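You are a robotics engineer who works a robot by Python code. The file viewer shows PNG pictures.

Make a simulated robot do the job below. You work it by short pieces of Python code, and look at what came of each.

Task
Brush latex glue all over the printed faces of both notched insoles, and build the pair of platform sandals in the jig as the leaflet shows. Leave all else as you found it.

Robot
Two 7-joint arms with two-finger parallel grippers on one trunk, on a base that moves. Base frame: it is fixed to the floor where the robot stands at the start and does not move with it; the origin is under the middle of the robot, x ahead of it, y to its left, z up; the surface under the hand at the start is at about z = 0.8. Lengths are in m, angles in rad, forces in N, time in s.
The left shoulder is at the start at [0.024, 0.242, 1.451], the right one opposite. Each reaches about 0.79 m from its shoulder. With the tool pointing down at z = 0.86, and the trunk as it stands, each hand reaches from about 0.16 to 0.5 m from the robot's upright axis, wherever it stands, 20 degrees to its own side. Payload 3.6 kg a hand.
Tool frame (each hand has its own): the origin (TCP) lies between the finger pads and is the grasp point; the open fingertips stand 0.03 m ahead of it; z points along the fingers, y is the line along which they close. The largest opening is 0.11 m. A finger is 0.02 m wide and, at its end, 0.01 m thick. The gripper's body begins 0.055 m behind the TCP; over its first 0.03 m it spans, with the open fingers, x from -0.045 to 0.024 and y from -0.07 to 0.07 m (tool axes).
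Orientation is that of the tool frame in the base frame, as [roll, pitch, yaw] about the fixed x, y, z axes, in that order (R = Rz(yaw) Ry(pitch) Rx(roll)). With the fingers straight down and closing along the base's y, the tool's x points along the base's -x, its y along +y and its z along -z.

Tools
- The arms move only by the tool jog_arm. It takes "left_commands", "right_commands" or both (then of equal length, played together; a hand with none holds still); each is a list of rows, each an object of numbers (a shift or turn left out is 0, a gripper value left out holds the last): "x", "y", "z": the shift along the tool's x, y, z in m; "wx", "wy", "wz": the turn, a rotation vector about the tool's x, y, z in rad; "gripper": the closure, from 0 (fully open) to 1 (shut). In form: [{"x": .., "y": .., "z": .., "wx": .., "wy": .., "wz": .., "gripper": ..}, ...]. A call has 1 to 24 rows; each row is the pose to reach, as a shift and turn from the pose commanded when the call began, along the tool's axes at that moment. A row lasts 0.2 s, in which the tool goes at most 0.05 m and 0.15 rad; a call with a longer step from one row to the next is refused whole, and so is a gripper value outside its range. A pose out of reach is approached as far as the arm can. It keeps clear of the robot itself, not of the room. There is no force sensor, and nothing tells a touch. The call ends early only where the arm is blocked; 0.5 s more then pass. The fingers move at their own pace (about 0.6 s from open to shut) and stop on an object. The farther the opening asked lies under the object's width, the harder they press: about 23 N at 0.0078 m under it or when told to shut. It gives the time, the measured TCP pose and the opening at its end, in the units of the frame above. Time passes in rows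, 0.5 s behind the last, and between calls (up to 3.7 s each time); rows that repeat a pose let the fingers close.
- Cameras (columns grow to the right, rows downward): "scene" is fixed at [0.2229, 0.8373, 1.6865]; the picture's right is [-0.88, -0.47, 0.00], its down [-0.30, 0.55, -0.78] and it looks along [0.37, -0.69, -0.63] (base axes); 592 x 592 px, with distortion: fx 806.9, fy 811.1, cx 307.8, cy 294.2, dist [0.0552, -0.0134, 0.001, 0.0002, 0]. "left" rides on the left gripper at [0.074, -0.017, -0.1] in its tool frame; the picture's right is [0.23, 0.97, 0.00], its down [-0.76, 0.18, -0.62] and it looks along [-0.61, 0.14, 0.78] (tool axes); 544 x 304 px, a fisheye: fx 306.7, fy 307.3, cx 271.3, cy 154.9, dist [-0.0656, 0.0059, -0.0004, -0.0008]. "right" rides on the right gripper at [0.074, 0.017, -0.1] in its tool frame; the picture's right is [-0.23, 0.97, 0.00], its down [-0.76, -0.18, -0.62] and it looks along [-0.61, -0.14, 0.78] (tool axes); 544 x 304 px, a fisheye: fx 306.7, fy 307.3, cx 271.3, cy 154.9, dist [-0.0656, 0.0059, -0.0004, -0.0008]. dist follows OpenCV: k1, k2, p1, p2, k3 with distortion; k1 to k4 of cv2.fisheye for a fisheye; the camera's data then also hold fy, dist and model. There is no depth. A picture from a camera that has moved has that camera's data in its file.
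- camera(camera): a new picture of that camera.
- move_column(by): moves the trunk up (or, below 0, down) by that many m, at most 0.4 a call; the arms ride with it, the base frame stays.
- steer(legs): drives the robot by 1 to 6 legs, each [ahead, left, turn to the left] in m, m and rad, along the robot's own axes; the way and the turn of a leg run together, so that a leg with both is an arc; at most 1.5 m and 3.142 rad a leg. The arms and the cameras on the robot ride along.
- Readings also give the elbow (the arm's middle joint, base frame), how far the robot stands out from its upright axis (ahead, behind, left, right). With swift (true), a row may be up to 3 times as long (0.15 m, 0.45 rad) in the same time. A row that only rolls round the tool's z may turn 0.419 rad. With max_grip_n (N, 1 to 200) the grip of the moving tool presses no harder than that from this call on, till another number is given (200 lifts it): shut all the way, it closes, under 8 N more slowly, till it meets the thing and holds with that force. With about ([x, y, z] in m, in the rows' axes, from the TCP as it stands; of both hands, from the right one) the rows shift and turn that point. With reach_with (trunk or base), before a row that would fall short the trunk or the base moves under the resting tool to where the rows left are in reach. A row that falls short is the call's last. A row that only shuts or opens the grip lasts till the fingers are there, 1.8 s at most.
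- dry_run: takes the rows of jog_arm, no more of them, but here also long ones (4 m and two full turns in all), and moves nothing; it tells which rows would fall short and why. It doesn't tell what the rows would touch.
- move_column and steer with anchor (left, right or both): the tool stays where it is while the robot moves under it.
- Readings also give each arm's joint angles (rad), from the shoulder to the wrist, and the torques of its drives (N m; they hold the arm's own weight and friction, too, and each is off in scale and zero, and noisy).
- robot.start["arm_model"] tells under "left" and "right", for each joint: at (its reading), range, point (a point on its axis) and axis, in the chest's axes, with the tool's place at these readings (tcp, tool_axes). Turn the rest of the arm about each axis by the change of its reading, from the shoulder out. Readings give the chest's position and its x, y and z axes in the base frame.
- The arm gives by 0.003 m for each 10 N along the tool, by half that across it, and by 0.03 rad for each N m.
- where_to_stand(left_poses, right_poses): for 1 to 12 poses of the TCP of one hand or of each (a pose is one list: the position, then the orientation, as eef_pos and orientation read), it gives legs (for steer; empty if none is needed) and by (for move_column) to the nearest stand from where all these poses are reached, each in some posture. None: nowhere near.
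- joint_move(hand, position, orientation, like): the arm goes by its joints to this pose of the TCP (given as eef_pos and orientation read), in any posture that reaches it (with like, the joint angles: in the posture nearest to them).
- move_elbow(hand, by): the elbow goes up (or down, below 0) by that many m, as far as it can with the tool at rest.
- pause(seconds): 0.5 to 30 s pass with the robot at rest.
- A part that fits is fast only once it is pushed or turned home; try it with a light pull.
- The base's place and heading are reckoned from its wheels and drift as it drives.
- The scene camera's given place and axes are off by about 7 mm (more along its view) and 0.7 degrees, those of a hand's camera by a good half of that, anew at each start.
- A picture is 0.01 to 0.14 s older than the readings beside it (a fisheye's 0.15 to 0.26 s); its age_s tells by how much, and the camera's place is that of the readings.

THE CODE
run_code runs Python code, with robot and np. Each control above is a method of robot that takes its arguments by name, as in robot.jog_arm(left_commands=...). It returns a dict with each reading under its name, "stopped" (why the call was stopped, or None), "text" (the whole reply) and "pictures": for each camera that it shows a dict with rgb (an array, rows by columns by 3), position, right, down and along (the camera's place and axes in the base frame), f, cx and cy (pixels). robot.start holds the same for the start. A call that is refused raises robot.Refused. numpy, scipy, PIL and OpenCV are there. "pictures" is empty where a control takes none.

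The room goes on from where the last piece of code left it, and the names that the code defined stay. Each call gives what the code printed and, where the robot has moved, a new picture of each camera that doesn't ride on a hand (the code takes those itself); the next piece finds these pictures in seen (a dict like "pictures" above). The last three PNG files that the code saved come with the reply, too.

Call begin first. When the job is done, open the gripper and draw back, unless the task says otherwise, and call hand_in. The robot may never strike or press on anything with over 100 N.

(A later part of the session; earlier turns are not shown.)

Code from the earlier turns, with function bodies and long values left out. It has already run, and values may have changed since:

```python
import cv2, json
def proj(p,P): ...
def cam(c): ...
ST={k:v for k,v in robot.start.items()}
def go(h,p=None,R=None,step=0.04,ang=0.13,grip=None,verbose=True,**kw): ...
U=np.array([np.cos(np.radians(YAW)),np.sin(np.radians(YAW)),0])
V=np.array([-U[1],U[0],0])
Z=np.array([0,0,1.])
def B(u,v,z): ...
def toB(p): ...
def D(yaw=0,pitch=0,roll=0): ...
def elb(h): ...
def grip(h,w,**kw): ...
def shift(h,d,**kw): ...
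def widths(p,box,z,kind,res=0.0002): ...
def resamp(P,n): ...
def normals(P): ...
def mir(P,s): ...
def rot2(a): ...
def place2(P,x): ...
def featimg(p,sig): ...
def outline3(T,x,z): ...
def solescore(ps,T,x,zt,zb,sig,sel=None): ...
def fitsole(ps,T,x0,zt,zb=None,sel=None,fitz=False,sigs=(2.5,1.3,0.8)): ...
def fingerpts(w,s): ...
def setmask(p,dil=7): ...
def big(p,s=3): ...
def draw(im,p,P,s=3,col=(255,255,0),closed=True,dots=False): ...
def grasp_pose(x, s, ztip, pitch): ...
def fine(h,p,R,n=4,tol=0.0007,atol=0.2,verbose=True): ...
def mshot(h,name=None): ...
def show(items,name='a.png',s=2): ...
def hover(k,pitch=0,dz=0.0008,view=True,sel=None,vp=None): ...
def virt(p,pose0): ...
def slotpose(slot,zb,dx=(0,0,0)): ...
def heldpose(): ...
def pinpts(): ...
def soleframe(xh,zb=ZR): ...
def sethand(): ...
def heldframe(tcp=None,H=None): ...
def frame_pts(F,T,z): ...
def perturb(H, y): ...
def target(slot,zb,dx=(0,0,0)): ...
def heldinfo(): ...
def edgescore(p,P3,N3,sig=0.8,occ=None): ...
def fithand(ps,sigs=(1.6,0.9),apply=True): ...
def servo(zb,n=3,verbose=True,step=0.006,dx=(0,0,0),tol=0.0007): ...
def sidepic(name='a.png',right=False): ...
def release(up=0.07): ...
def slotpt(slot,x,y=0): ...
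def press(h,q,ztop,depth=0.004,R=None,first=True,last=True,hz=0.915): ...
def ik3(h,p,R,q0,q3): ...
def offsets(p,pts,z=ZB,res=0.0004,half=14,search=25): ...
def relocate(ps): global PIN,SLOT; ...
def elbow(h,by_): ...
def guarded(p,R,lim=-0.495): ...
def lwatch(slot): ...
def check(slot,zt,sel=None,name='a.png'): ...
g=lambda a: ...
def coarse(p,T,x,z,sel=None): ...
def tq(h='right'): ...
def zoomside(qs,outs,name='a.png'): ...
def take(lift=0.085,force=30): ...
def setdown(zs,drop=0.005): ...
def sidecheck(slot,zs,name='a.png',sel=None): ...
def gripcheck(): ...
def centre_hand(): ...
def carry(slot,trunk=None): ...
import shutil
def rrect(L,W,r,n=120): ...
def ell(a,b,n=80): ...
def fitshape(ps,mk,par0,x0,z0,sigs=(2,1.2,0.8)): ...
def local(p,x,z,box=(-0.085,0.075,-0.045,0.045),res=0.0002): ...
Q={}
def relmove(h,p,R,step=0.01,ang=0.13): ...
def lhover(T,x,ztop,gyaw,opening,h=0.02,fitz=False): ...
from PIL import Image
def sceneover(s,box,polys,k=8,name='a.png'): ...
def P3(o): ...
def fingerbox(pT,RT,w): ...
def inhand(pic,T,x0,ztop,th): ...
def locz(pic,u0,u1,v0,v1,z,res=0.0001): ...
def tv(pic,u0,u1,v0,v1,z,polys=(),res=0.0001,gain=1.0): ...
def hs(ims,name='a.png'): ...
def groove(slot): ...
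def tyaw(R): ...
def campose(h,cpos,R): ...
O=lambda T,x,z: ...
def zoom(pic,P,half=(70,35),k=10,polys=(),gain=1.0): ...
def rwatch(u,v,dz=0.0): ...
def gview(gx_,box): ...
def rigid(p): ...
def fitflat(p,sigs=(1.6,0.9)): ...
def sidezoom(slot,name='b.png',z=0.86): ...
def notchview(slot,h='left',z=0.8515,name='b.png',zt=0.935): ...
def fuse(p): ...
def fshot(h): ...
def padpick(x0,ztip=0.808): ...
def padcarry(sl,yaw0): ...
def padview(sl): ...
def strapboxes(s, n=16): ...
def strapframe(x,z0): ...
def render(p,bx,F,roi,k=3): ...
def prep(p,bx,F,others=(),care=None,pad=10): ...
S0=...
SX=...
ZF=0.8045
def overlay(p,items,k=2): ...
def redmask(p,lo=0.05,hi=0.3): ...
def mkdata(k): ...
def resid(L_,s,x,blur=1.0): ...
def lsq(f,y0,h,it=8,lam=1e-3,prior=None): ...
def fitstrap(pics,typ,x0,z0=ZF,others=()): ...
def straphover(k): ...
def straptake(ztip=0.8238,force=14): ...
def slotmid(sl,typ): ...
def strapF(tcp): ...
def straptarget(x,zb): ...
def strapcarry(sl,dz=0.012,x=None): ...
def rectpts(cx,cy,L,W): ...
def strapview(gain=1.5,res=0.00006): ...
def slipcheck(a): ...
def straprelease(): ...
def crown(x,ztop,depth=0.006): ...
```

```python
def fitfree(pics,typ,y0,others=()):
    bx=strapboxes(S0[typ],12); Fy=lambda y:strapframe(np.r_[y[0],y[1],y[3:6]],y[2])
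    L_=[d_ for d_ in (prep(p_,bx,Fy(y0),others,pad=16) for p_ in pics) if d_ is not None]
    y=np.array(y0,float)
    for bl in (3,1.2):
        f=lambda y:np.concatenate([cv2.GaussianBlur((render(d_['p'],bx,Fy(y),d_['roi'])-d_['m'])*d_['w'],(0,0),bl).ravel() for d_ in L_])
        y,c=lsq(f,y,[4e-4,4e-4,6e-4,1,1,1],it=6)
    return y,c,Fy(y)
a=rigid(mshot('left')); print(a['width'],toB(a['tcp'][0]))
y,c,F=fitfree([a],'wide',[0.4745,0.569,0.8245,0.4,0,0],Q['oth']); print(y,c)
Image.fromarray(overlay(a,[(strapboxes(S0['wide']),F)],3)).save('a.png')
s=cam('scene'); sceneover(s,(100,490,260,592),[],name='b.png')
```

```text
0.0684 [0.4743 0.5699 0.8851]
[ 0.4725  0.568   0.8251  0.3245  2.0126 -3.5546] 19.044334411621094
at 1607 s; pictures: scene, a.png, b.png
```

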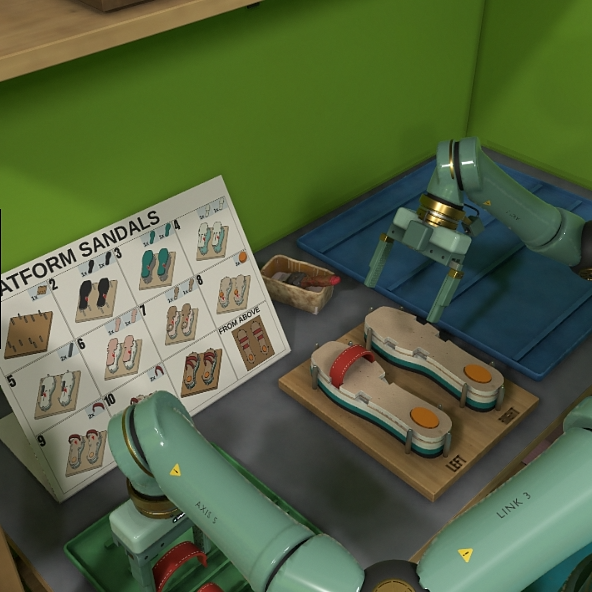

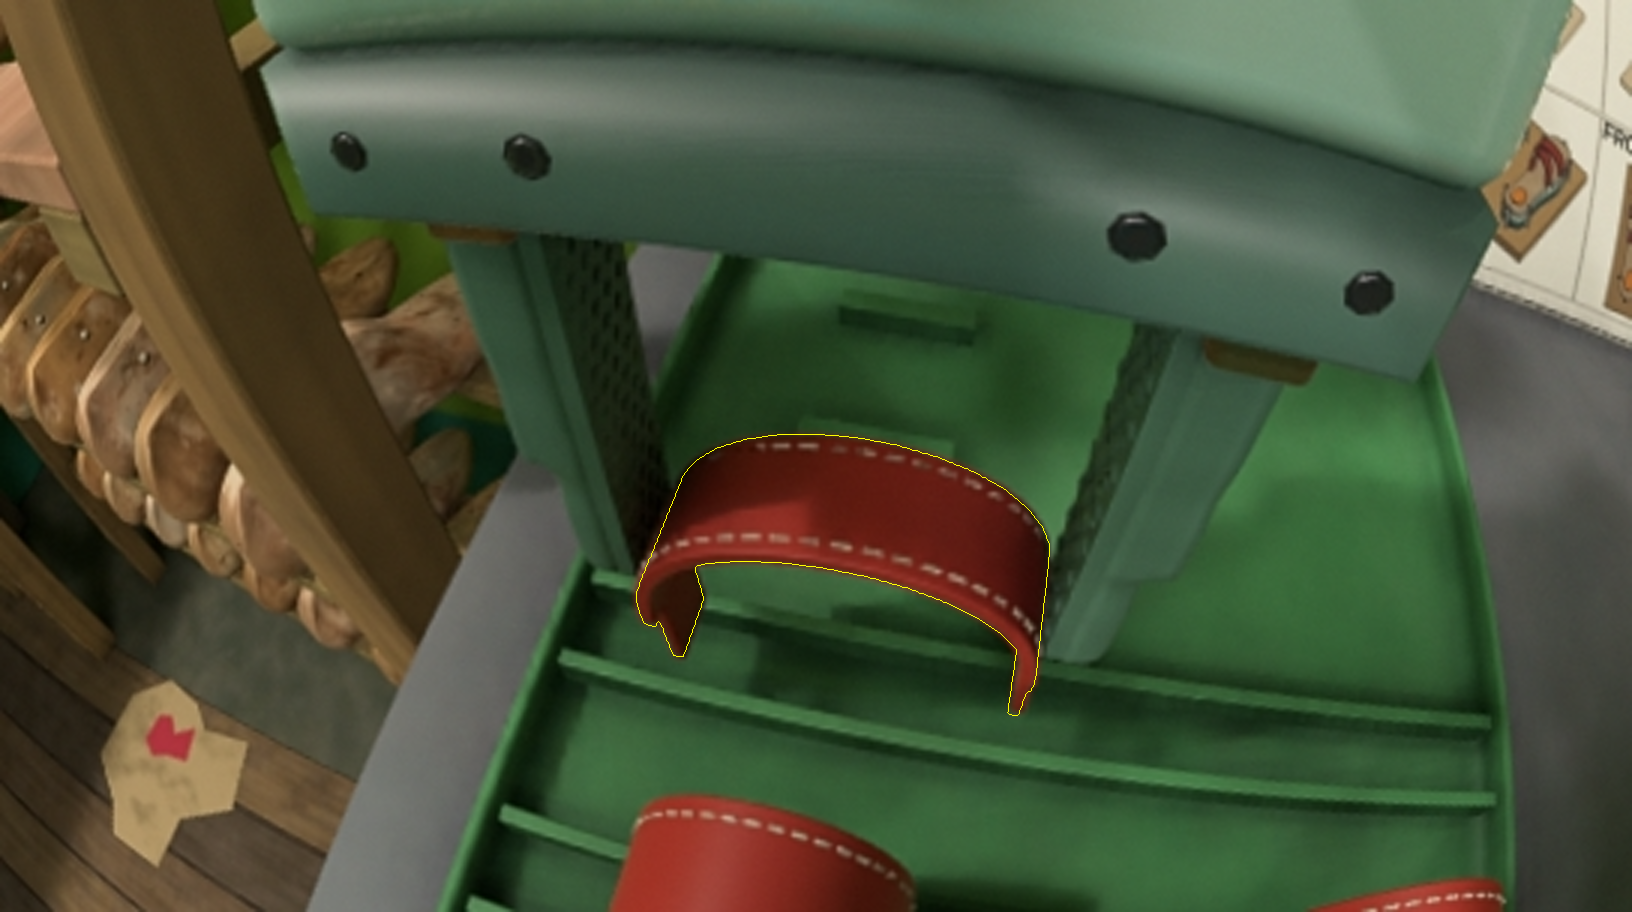

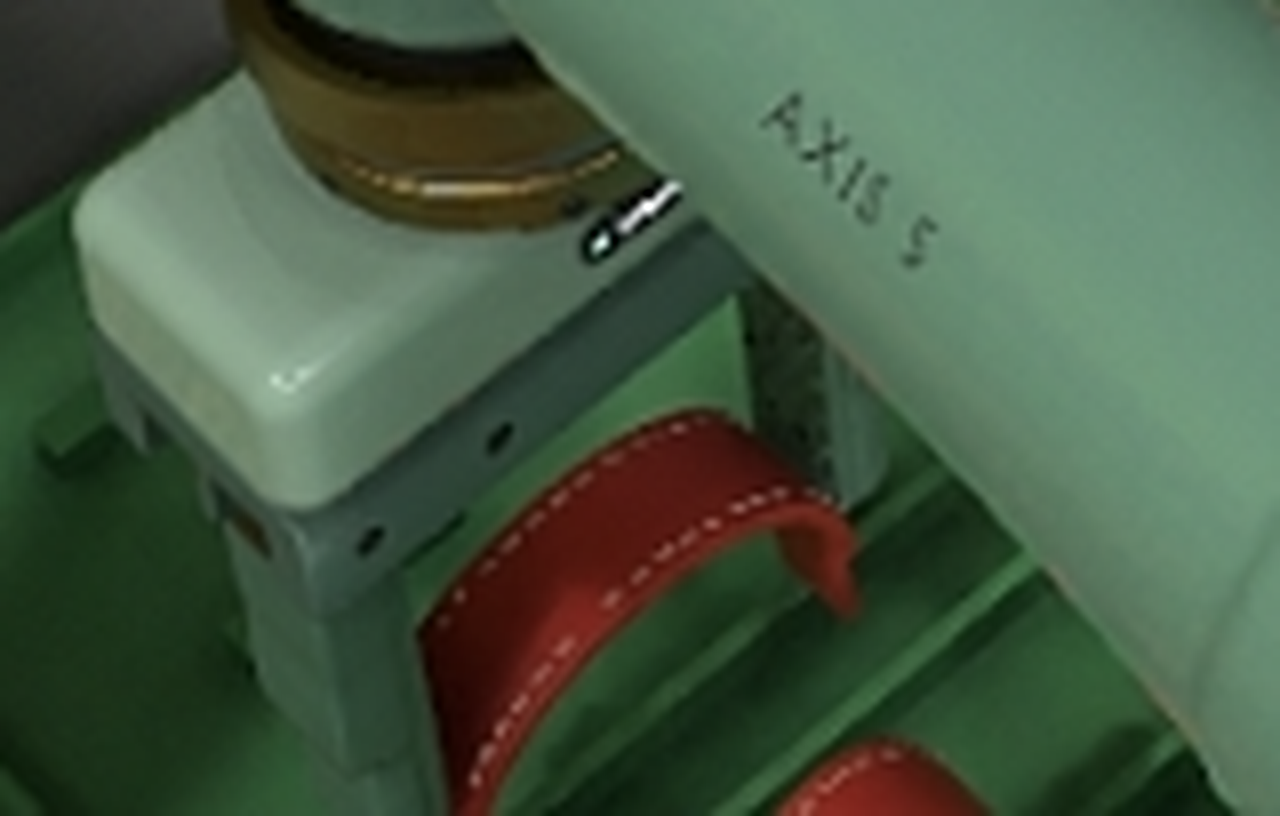

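```python
pt,Rt=a['tcp']; Q['H']=(Rt.inv().apply(F[0]-pt),Rt.inv()*F[1])
p_,R_=straptarget((0.513,0.565,0.4),0.826)
relmove('left',p_,R_,step=0.006,ang=0.02); print(ST['left_gripper_width'])
p_,R_=straptarget((0.513,0.565,0.4),0.8085)
relmove('left',p_,R_,step=0.004)
a=rigid(mshot('left')); y,c,F=fitfree([a],'wide',[0.513,0.565,0.8085,0.4,0,0],Q['oth']); print(y,c,a['width'])
shift('left',-Z*0.004,step=0.002)
a=rigid(mshot('left')); y,c,F=fitfree([a],'wide',[0.513,0.565,0.8055,0.4,0,0],Q['oth']); print(y,c,a['width'])
Image.fromarray(overlay(a,[(strapboxes(S0['wide']),F)],2)).save('a.png')
```

```text
0.0684
[ 0.5126  0.565   0.8083  0.5422 -0.6015  0.178 ] 23.70600700378418 0.0684
left at [0.513  0.5642 0.8646] err [1.2 0.5 0. ] [-0.21 -0.02  0.17] w 0.0684 t 1611.3
[ 0.5138  0.5653  0.8047  0.5975 -0.6326  0.2577] 20.977741241455078 0.0684
at 1612 s; pictures: scene, a.png
```

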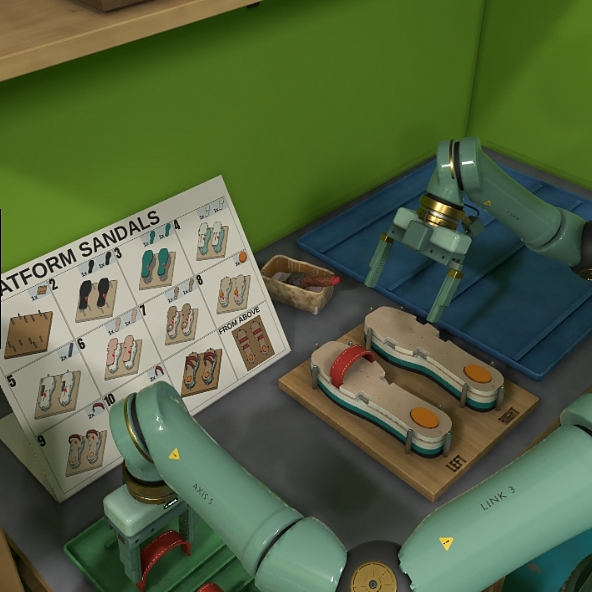

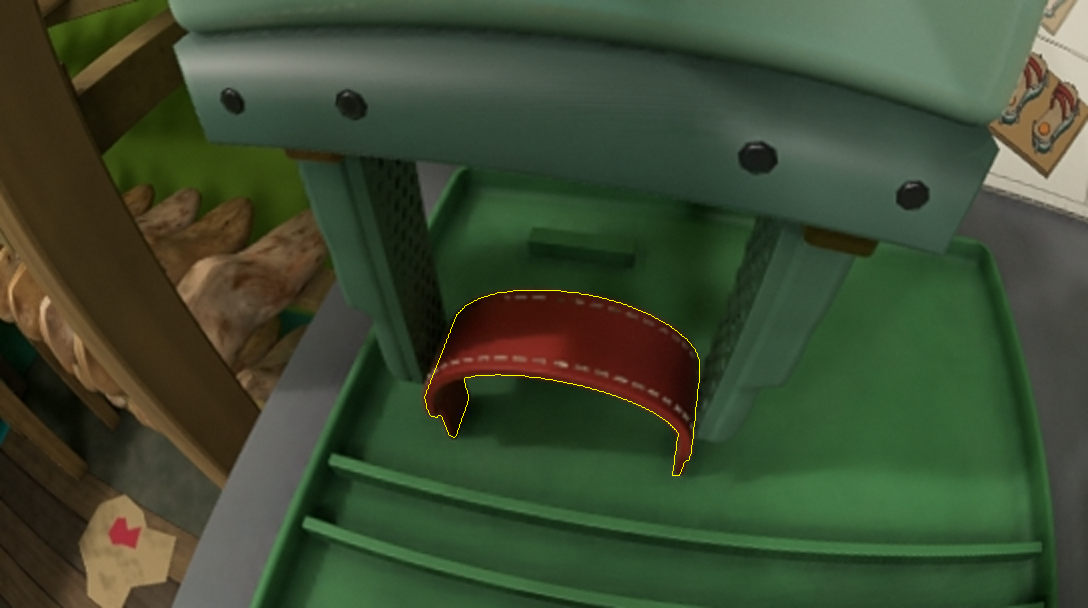

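```python
shift('left',-Z*0.0007)
grip('left',0.083)
relmove('left',B(0.5133,0.5652,0.868),D(0.5,0),step=0.004,ang=0.03)
a=fshot('left'); f,c=fitstrap([a],'wide',[0.5133,0.5652,0.5],ZF,Q['oth']); print(f,c)
Q['x']=f; SX['w2']=('wide',list(f))
straptake(ztip=0.8232,force=20)
```

```text
left at [0.5118 0.5642 0.8641] err [0.  0.5 0.2] [ 0.07 -0.1   0.18] w 0.0684 t 1612.3
left width 0.0833 None
[0.5124 0.5647 0.3864] 37.00128173828125
left fine [0.5137 0.5647 0.8527] [ 1.2 -0.  -0.5] [ 0.15 -0.11 -0.05] 2
left width 0.0706 None
fit [0.5123 0.5636 0.6639] 34.11832046508789 in hand [ 0.1 -0.1 49.4] [ 0.33  0.12 -0.15]
width 0.0706
at 1621 s; pictures: scene, a.png
```

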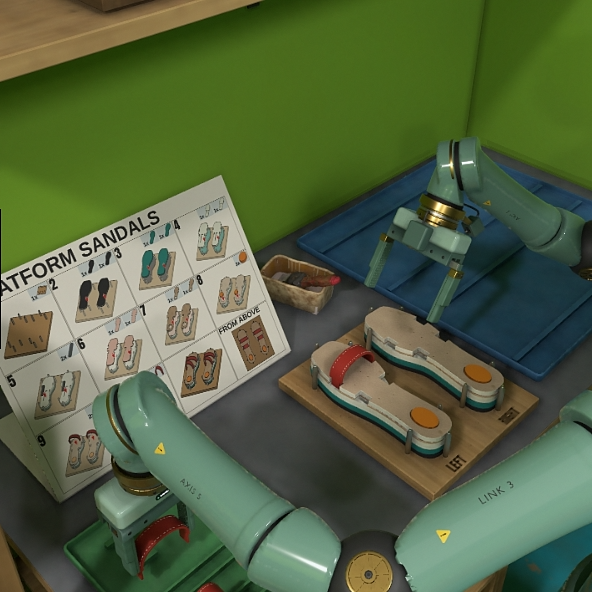

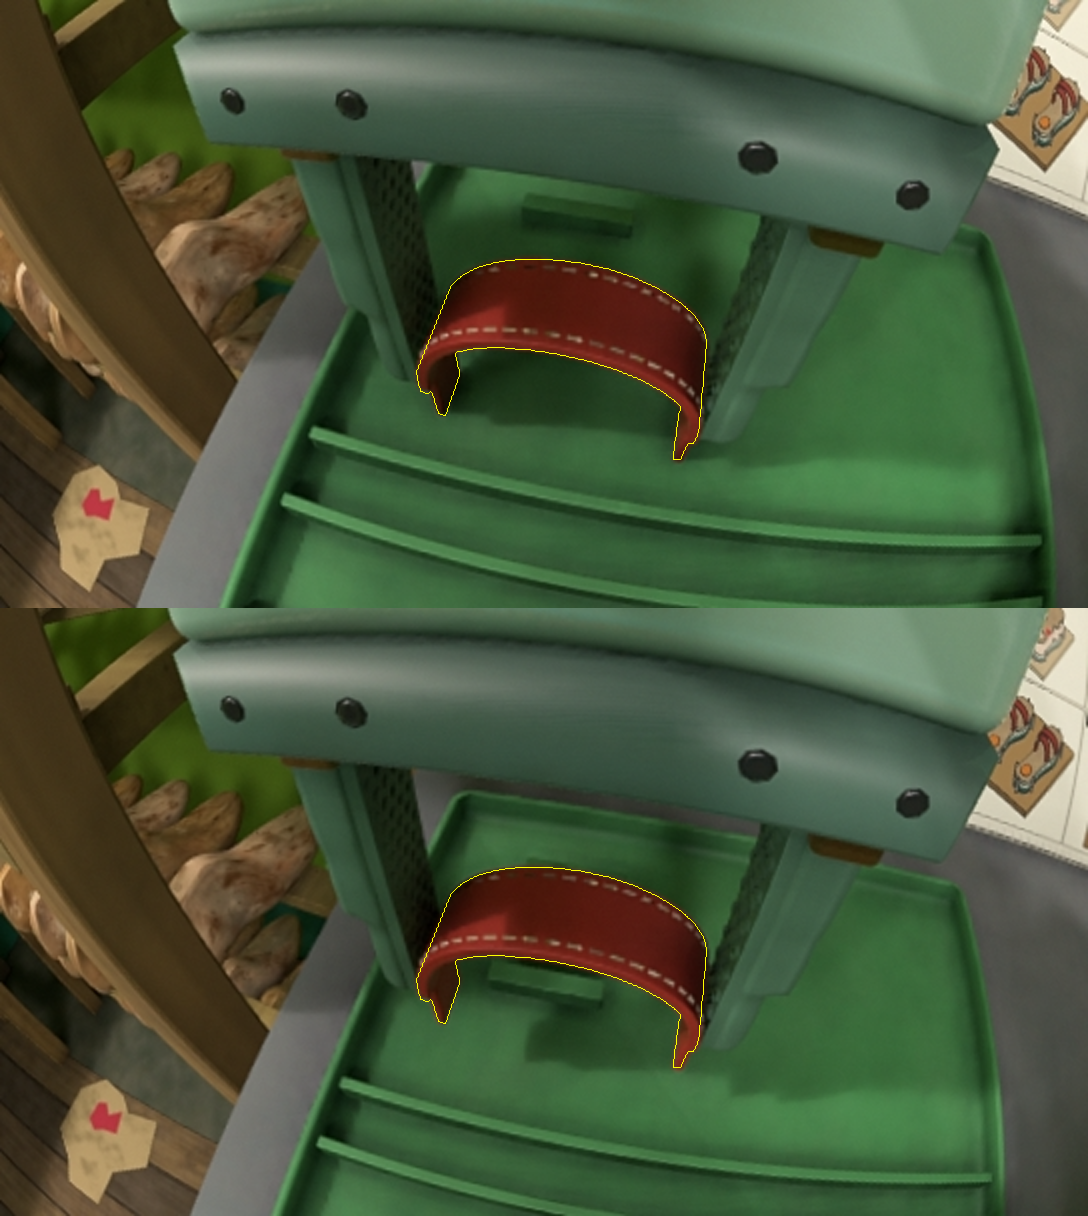

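```python
strapcarry('R'); strapview(); slipcheck(Q['a'])
```

```text
target [ 0.545   0.0636 -0.55  ]
left fine [0.5451 0.0624 0.9189] [ 0.1 -1.3  0.5] [-0.12 -0.17  0.12] 3
strap [0.5452 0.0624 0.8694] [-0.42 -0.17 -0.12] cam [0.4638 0.0497 1.0239] cmd err [ 0.2 -0.6  0. ] w 0.0706
stitch shift px -0.04 0.03 0.8
at 1633 s; pictures: scene, a.png, b.png
```

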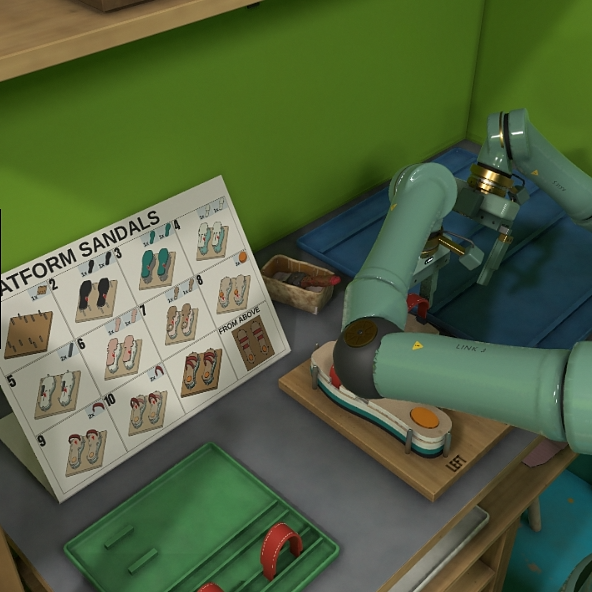

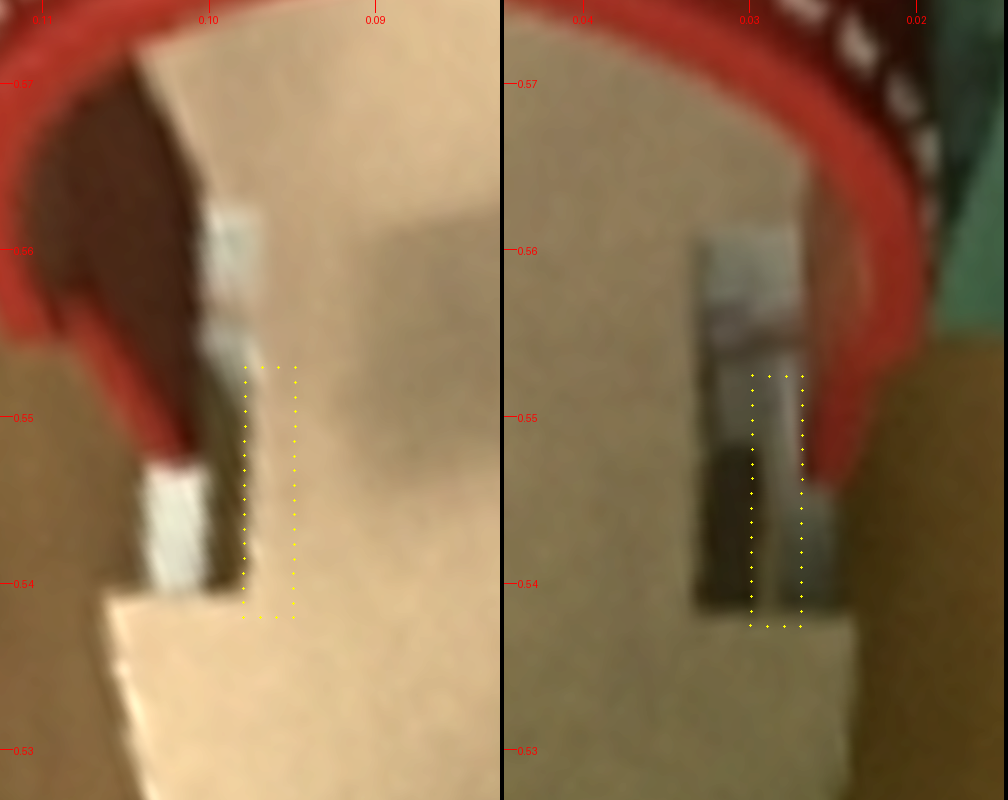

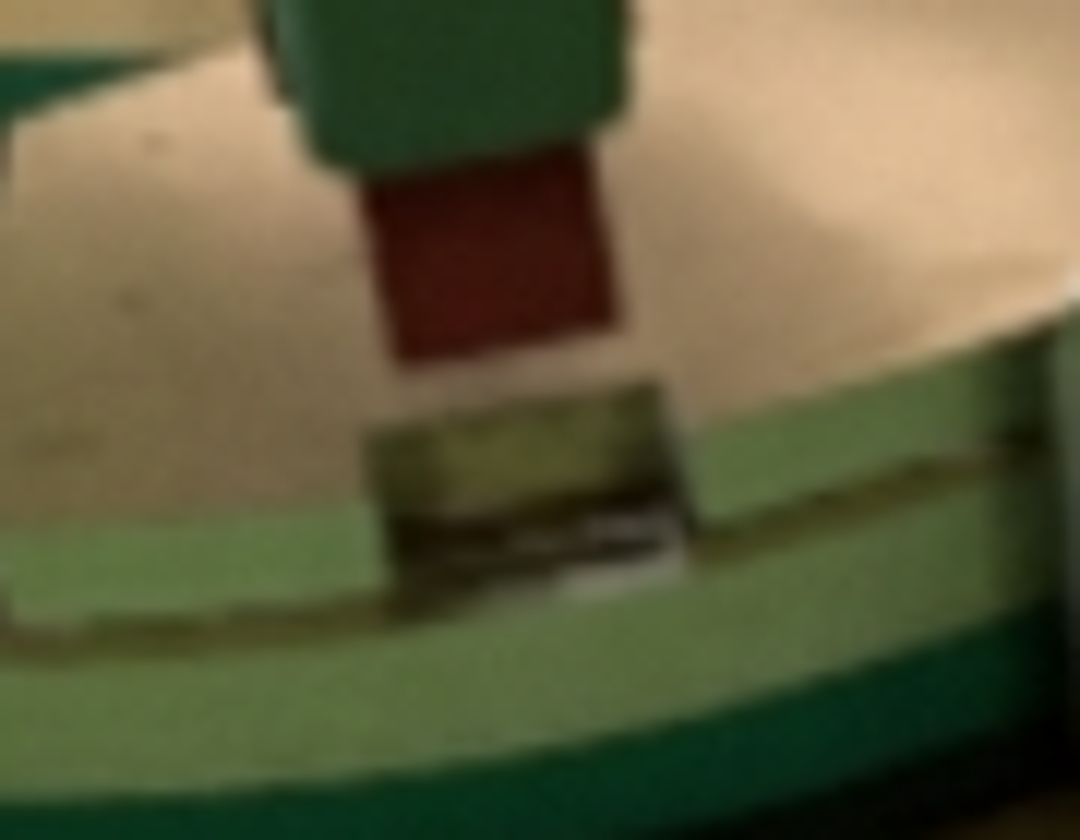

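```python
shift('left',V*0.0018+U*0.0001-Z*0.004,step=0.003)
strapview()
```

```text
left at [0.5446 0.0652 0.9148] err [-0.4  0.2  0. ] [-0.03 -0.16  0.14] w 0.0706 t 1634.0
strap [0.5447 0.0651 0.8654] [-0.42 -0.17 -0.12] cam [0.4633 0.0524 1.0199] cmd err [-0.3  0.2  0.1] w 0.0706
at 1635 s; pictures: scene, a.png, b.png
```

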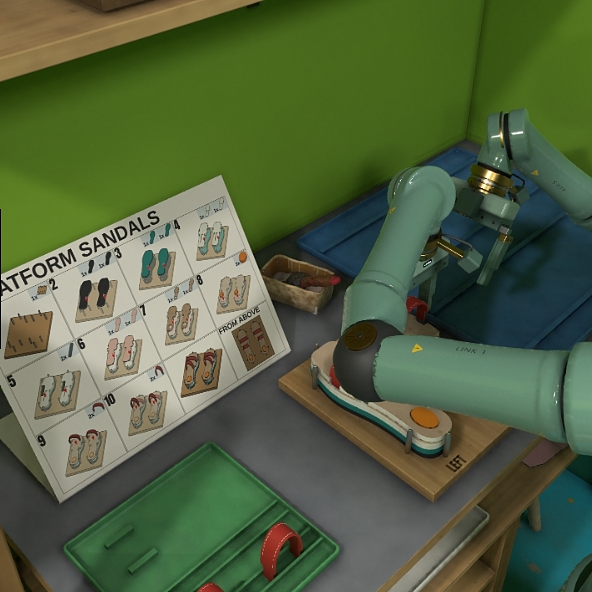

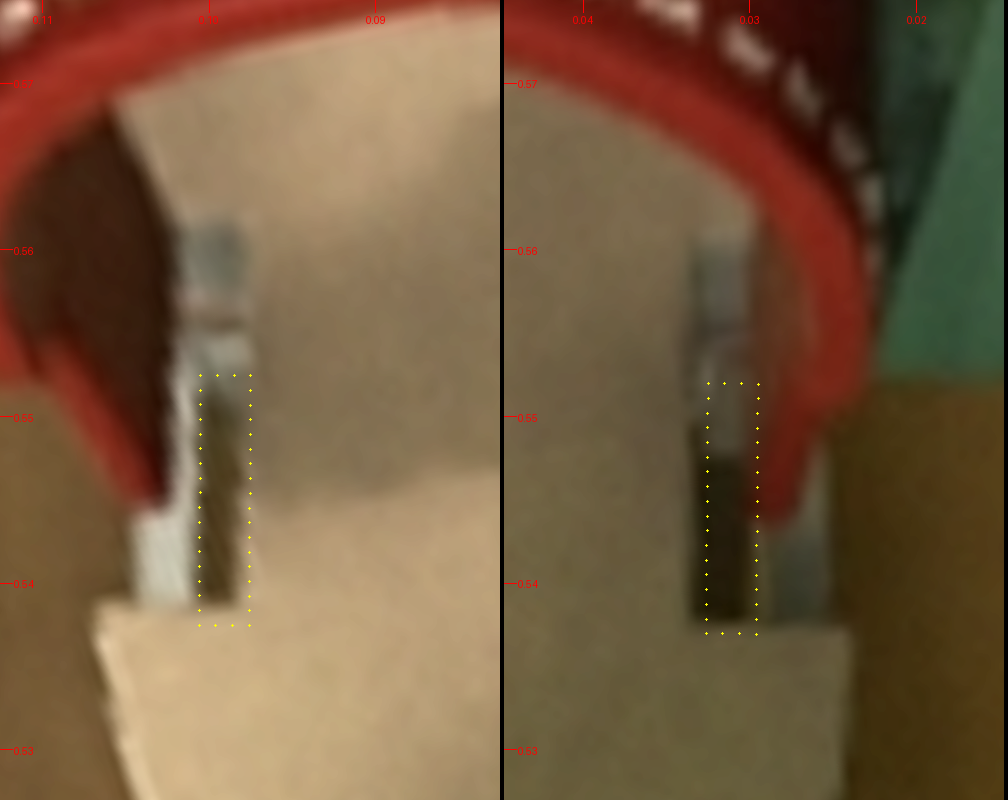

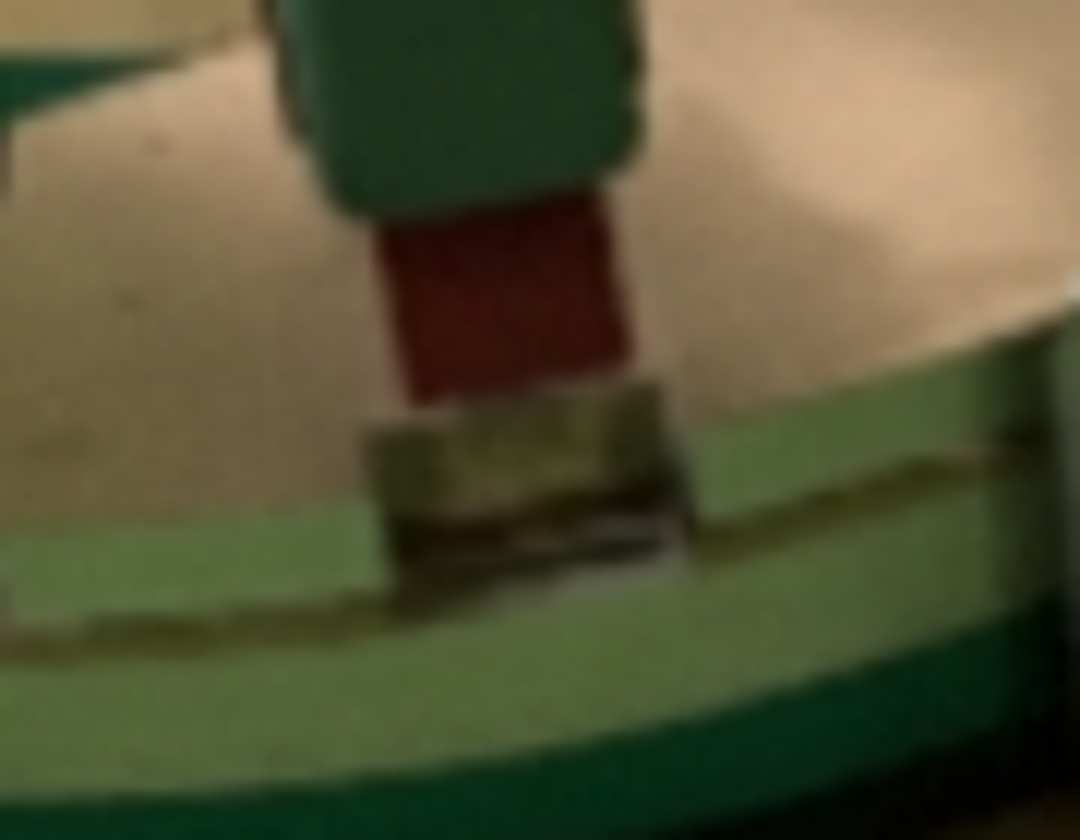

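```python
shift('left',-U*0.0009-V*0.0002-Z*0.002,step=0.003)
shift('left',-Z*0.0095,step=0.003)
strapview(gain=1.8); slipcheck(Q['a'])
```

```text
left at [0.5435 0.0654 0.9134] err [-0.6  0.6  0.6] [-0.03 -0.16  0.14] w 0.0706 t 1635.5
left at [0.545  0.066  0.9015] err [ 0.8  1.2 -1.8] [-0.03 -0.16  0.14] w 0.0706 t 1636.7
strap [0.5451 0.0659 0.8522] [-0.42 -0.17 -0.12] cam [0.4637 0.0532 1.0067] cmd err [ 0.9  1.3 -1.7] w 0.0706
stitch shift px 0.04 -0.03 0.79
at 1638 s; pictures: scene, a.png, b.png
```

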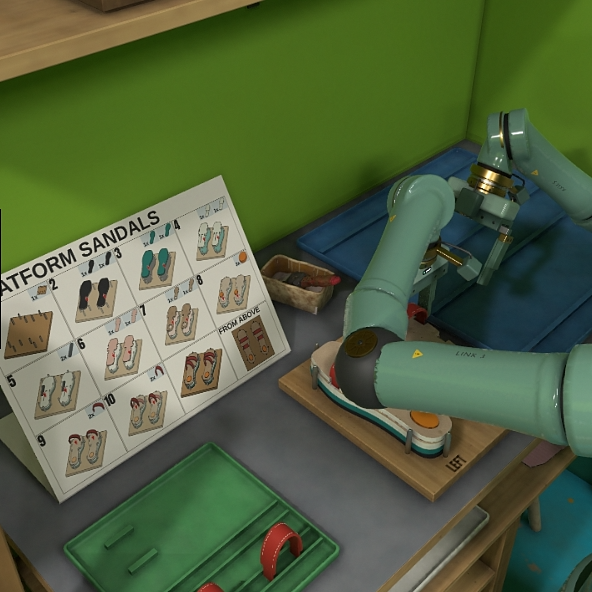

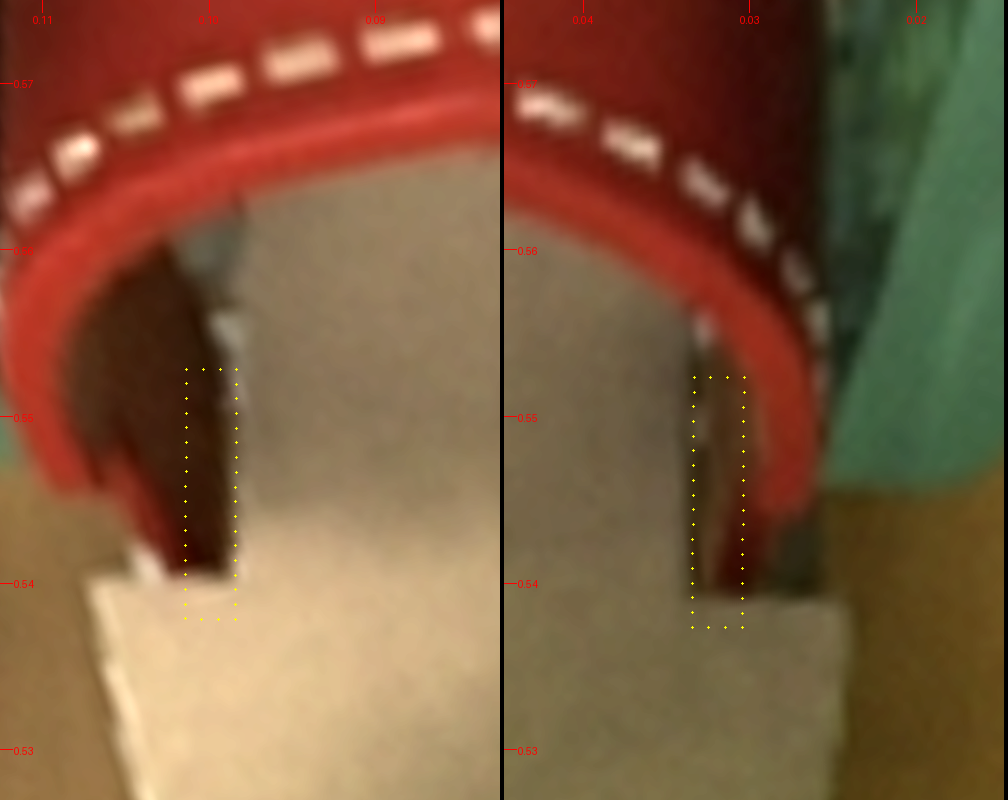

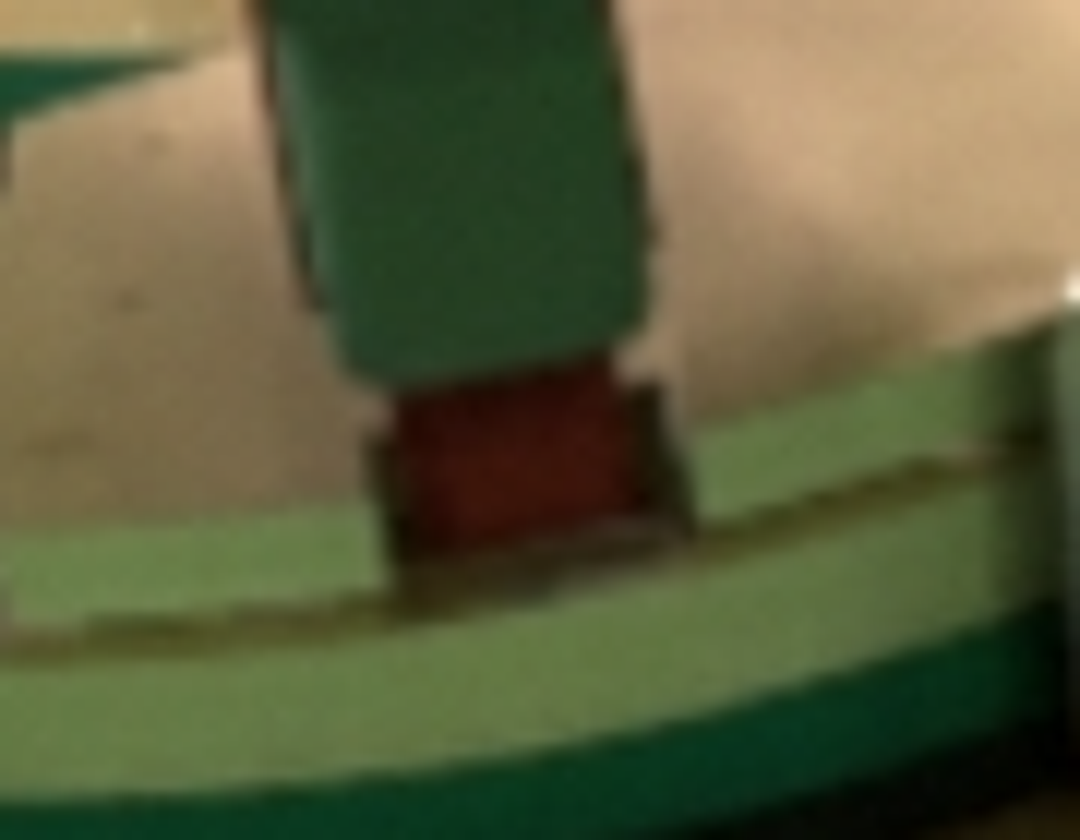

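```python
shift('left',-V*0.0005+U*0.0002-Z*0.0005)
for i in range(3): shift('left',-Z*0.002,step=0.002)
strapview(gain=1.8); slipcheck(Q['a'])
```

```text
left at [0.5442 0.0642 0.9009] err [-0.1 -0.  -1.9] [-0.03 -0.16  0.14] w 0.0706 t 1638.2
left at [0.5457 0.0638 0.9008] err [ 1.4 -0.4  0. ] [-0.03 -0.16  0.14] w 0.0706 t 1638.8
left at [0.5446 0.065  0.8992] err [0.2 0.7 0.4] [-0.03 -0.16  0.14] w 0.0706 t 1639.5
left at [0.546  0.0644 0.8959] err [ 1.6  0.1 -0.9] [-0.03 -0.16  0.14] w 0.0706 t 1640.0
strap [0.5461 0.0643 0.8466] [-0.42 -0.17 -0.12] cam [0.4647 0.0516 1.0011] cmd err [ 1.7  0.3 -0.7] w 0.0706
stitch shift px -0.08 -0.05 0.75
at 1641 s; pictures: scene, a.png, b.png
```

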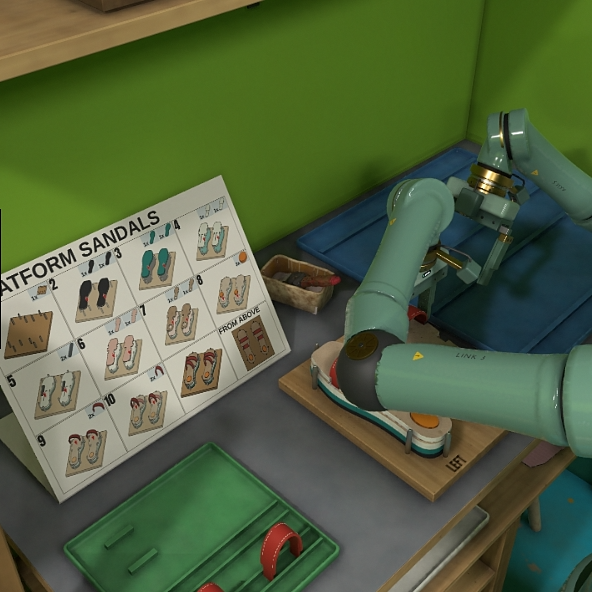

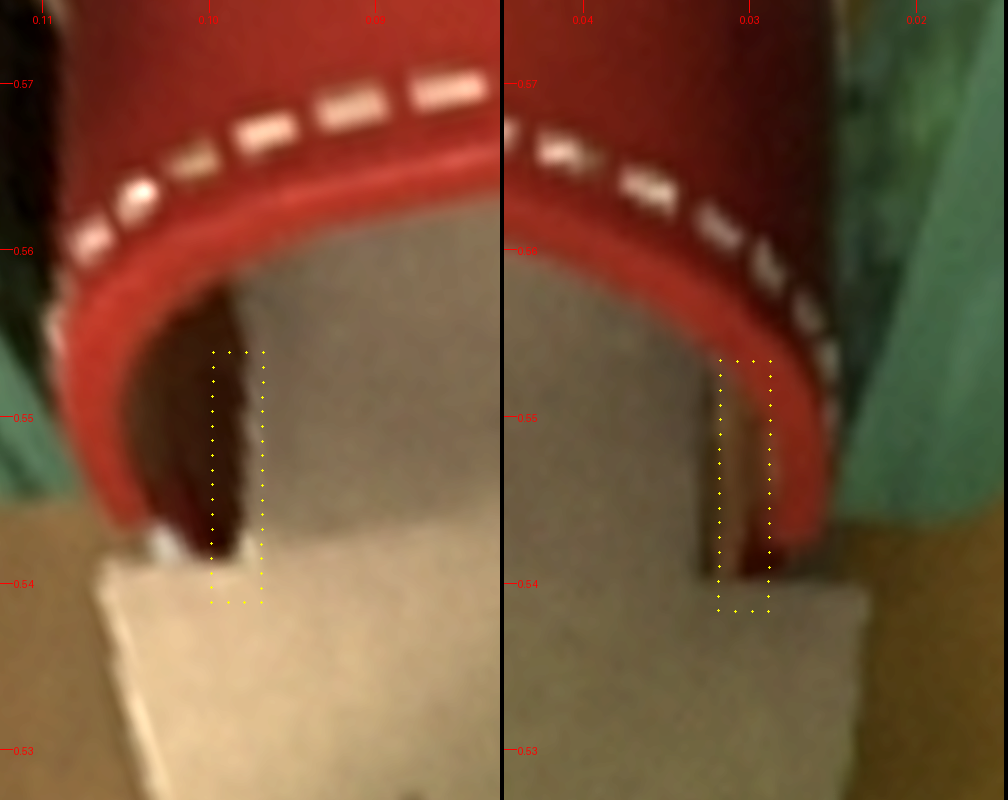

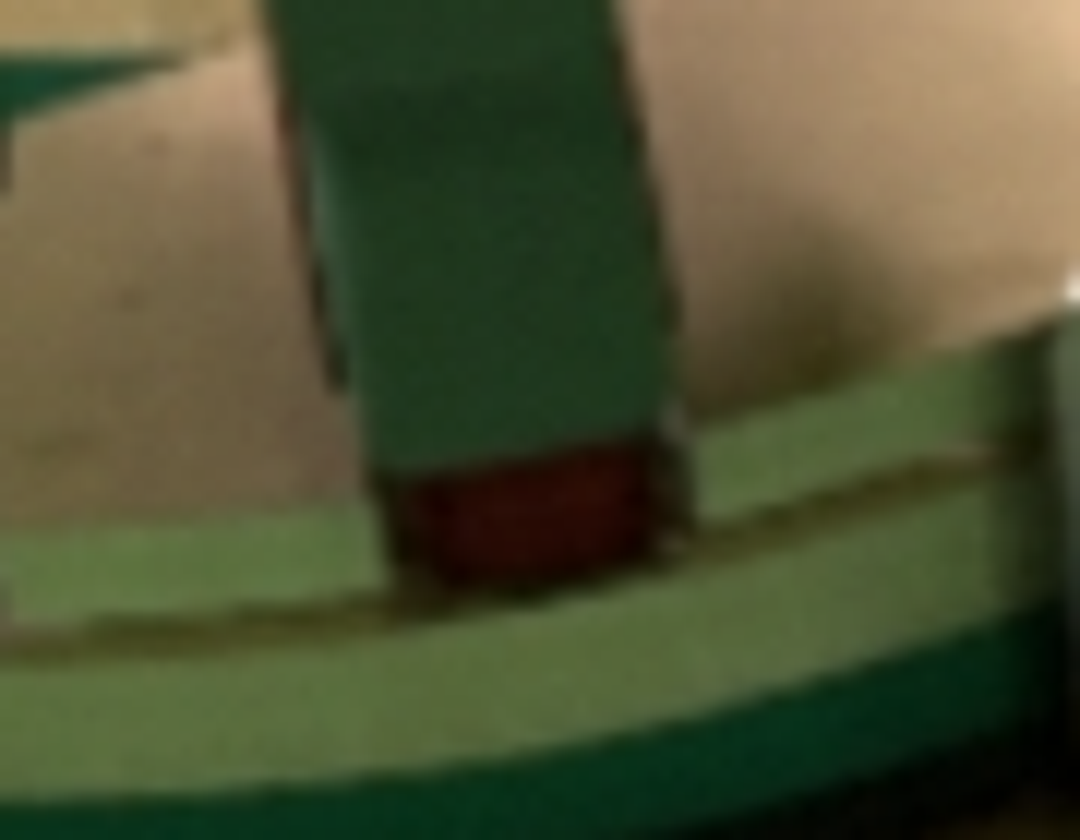

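```python
for i in range(2): shift('left',-Z*0.0016,step=0.002)
straprelease()
shutil.copy('b.png','c.png')
crown((0.5452,0.0645),0.8945)
```

```text
left at [0.5453 0.0638 0.8952] err [ 1.  -0.5  0. ] [-0.03 -0.16  0.14] w 0.0706 t 1641.7
left at [0.5451 0.0647 0.8929] err [ 0.7  0.4 -0.7] [ 0.08 -0.2   0.14] w 0.0706 t 1642.2
left width 0.0785 None
press: tip z 0.8946 expected 0.8945 give mm 6.1
at 1653 s; pictures: scene, a.png, c.png, b.png
```

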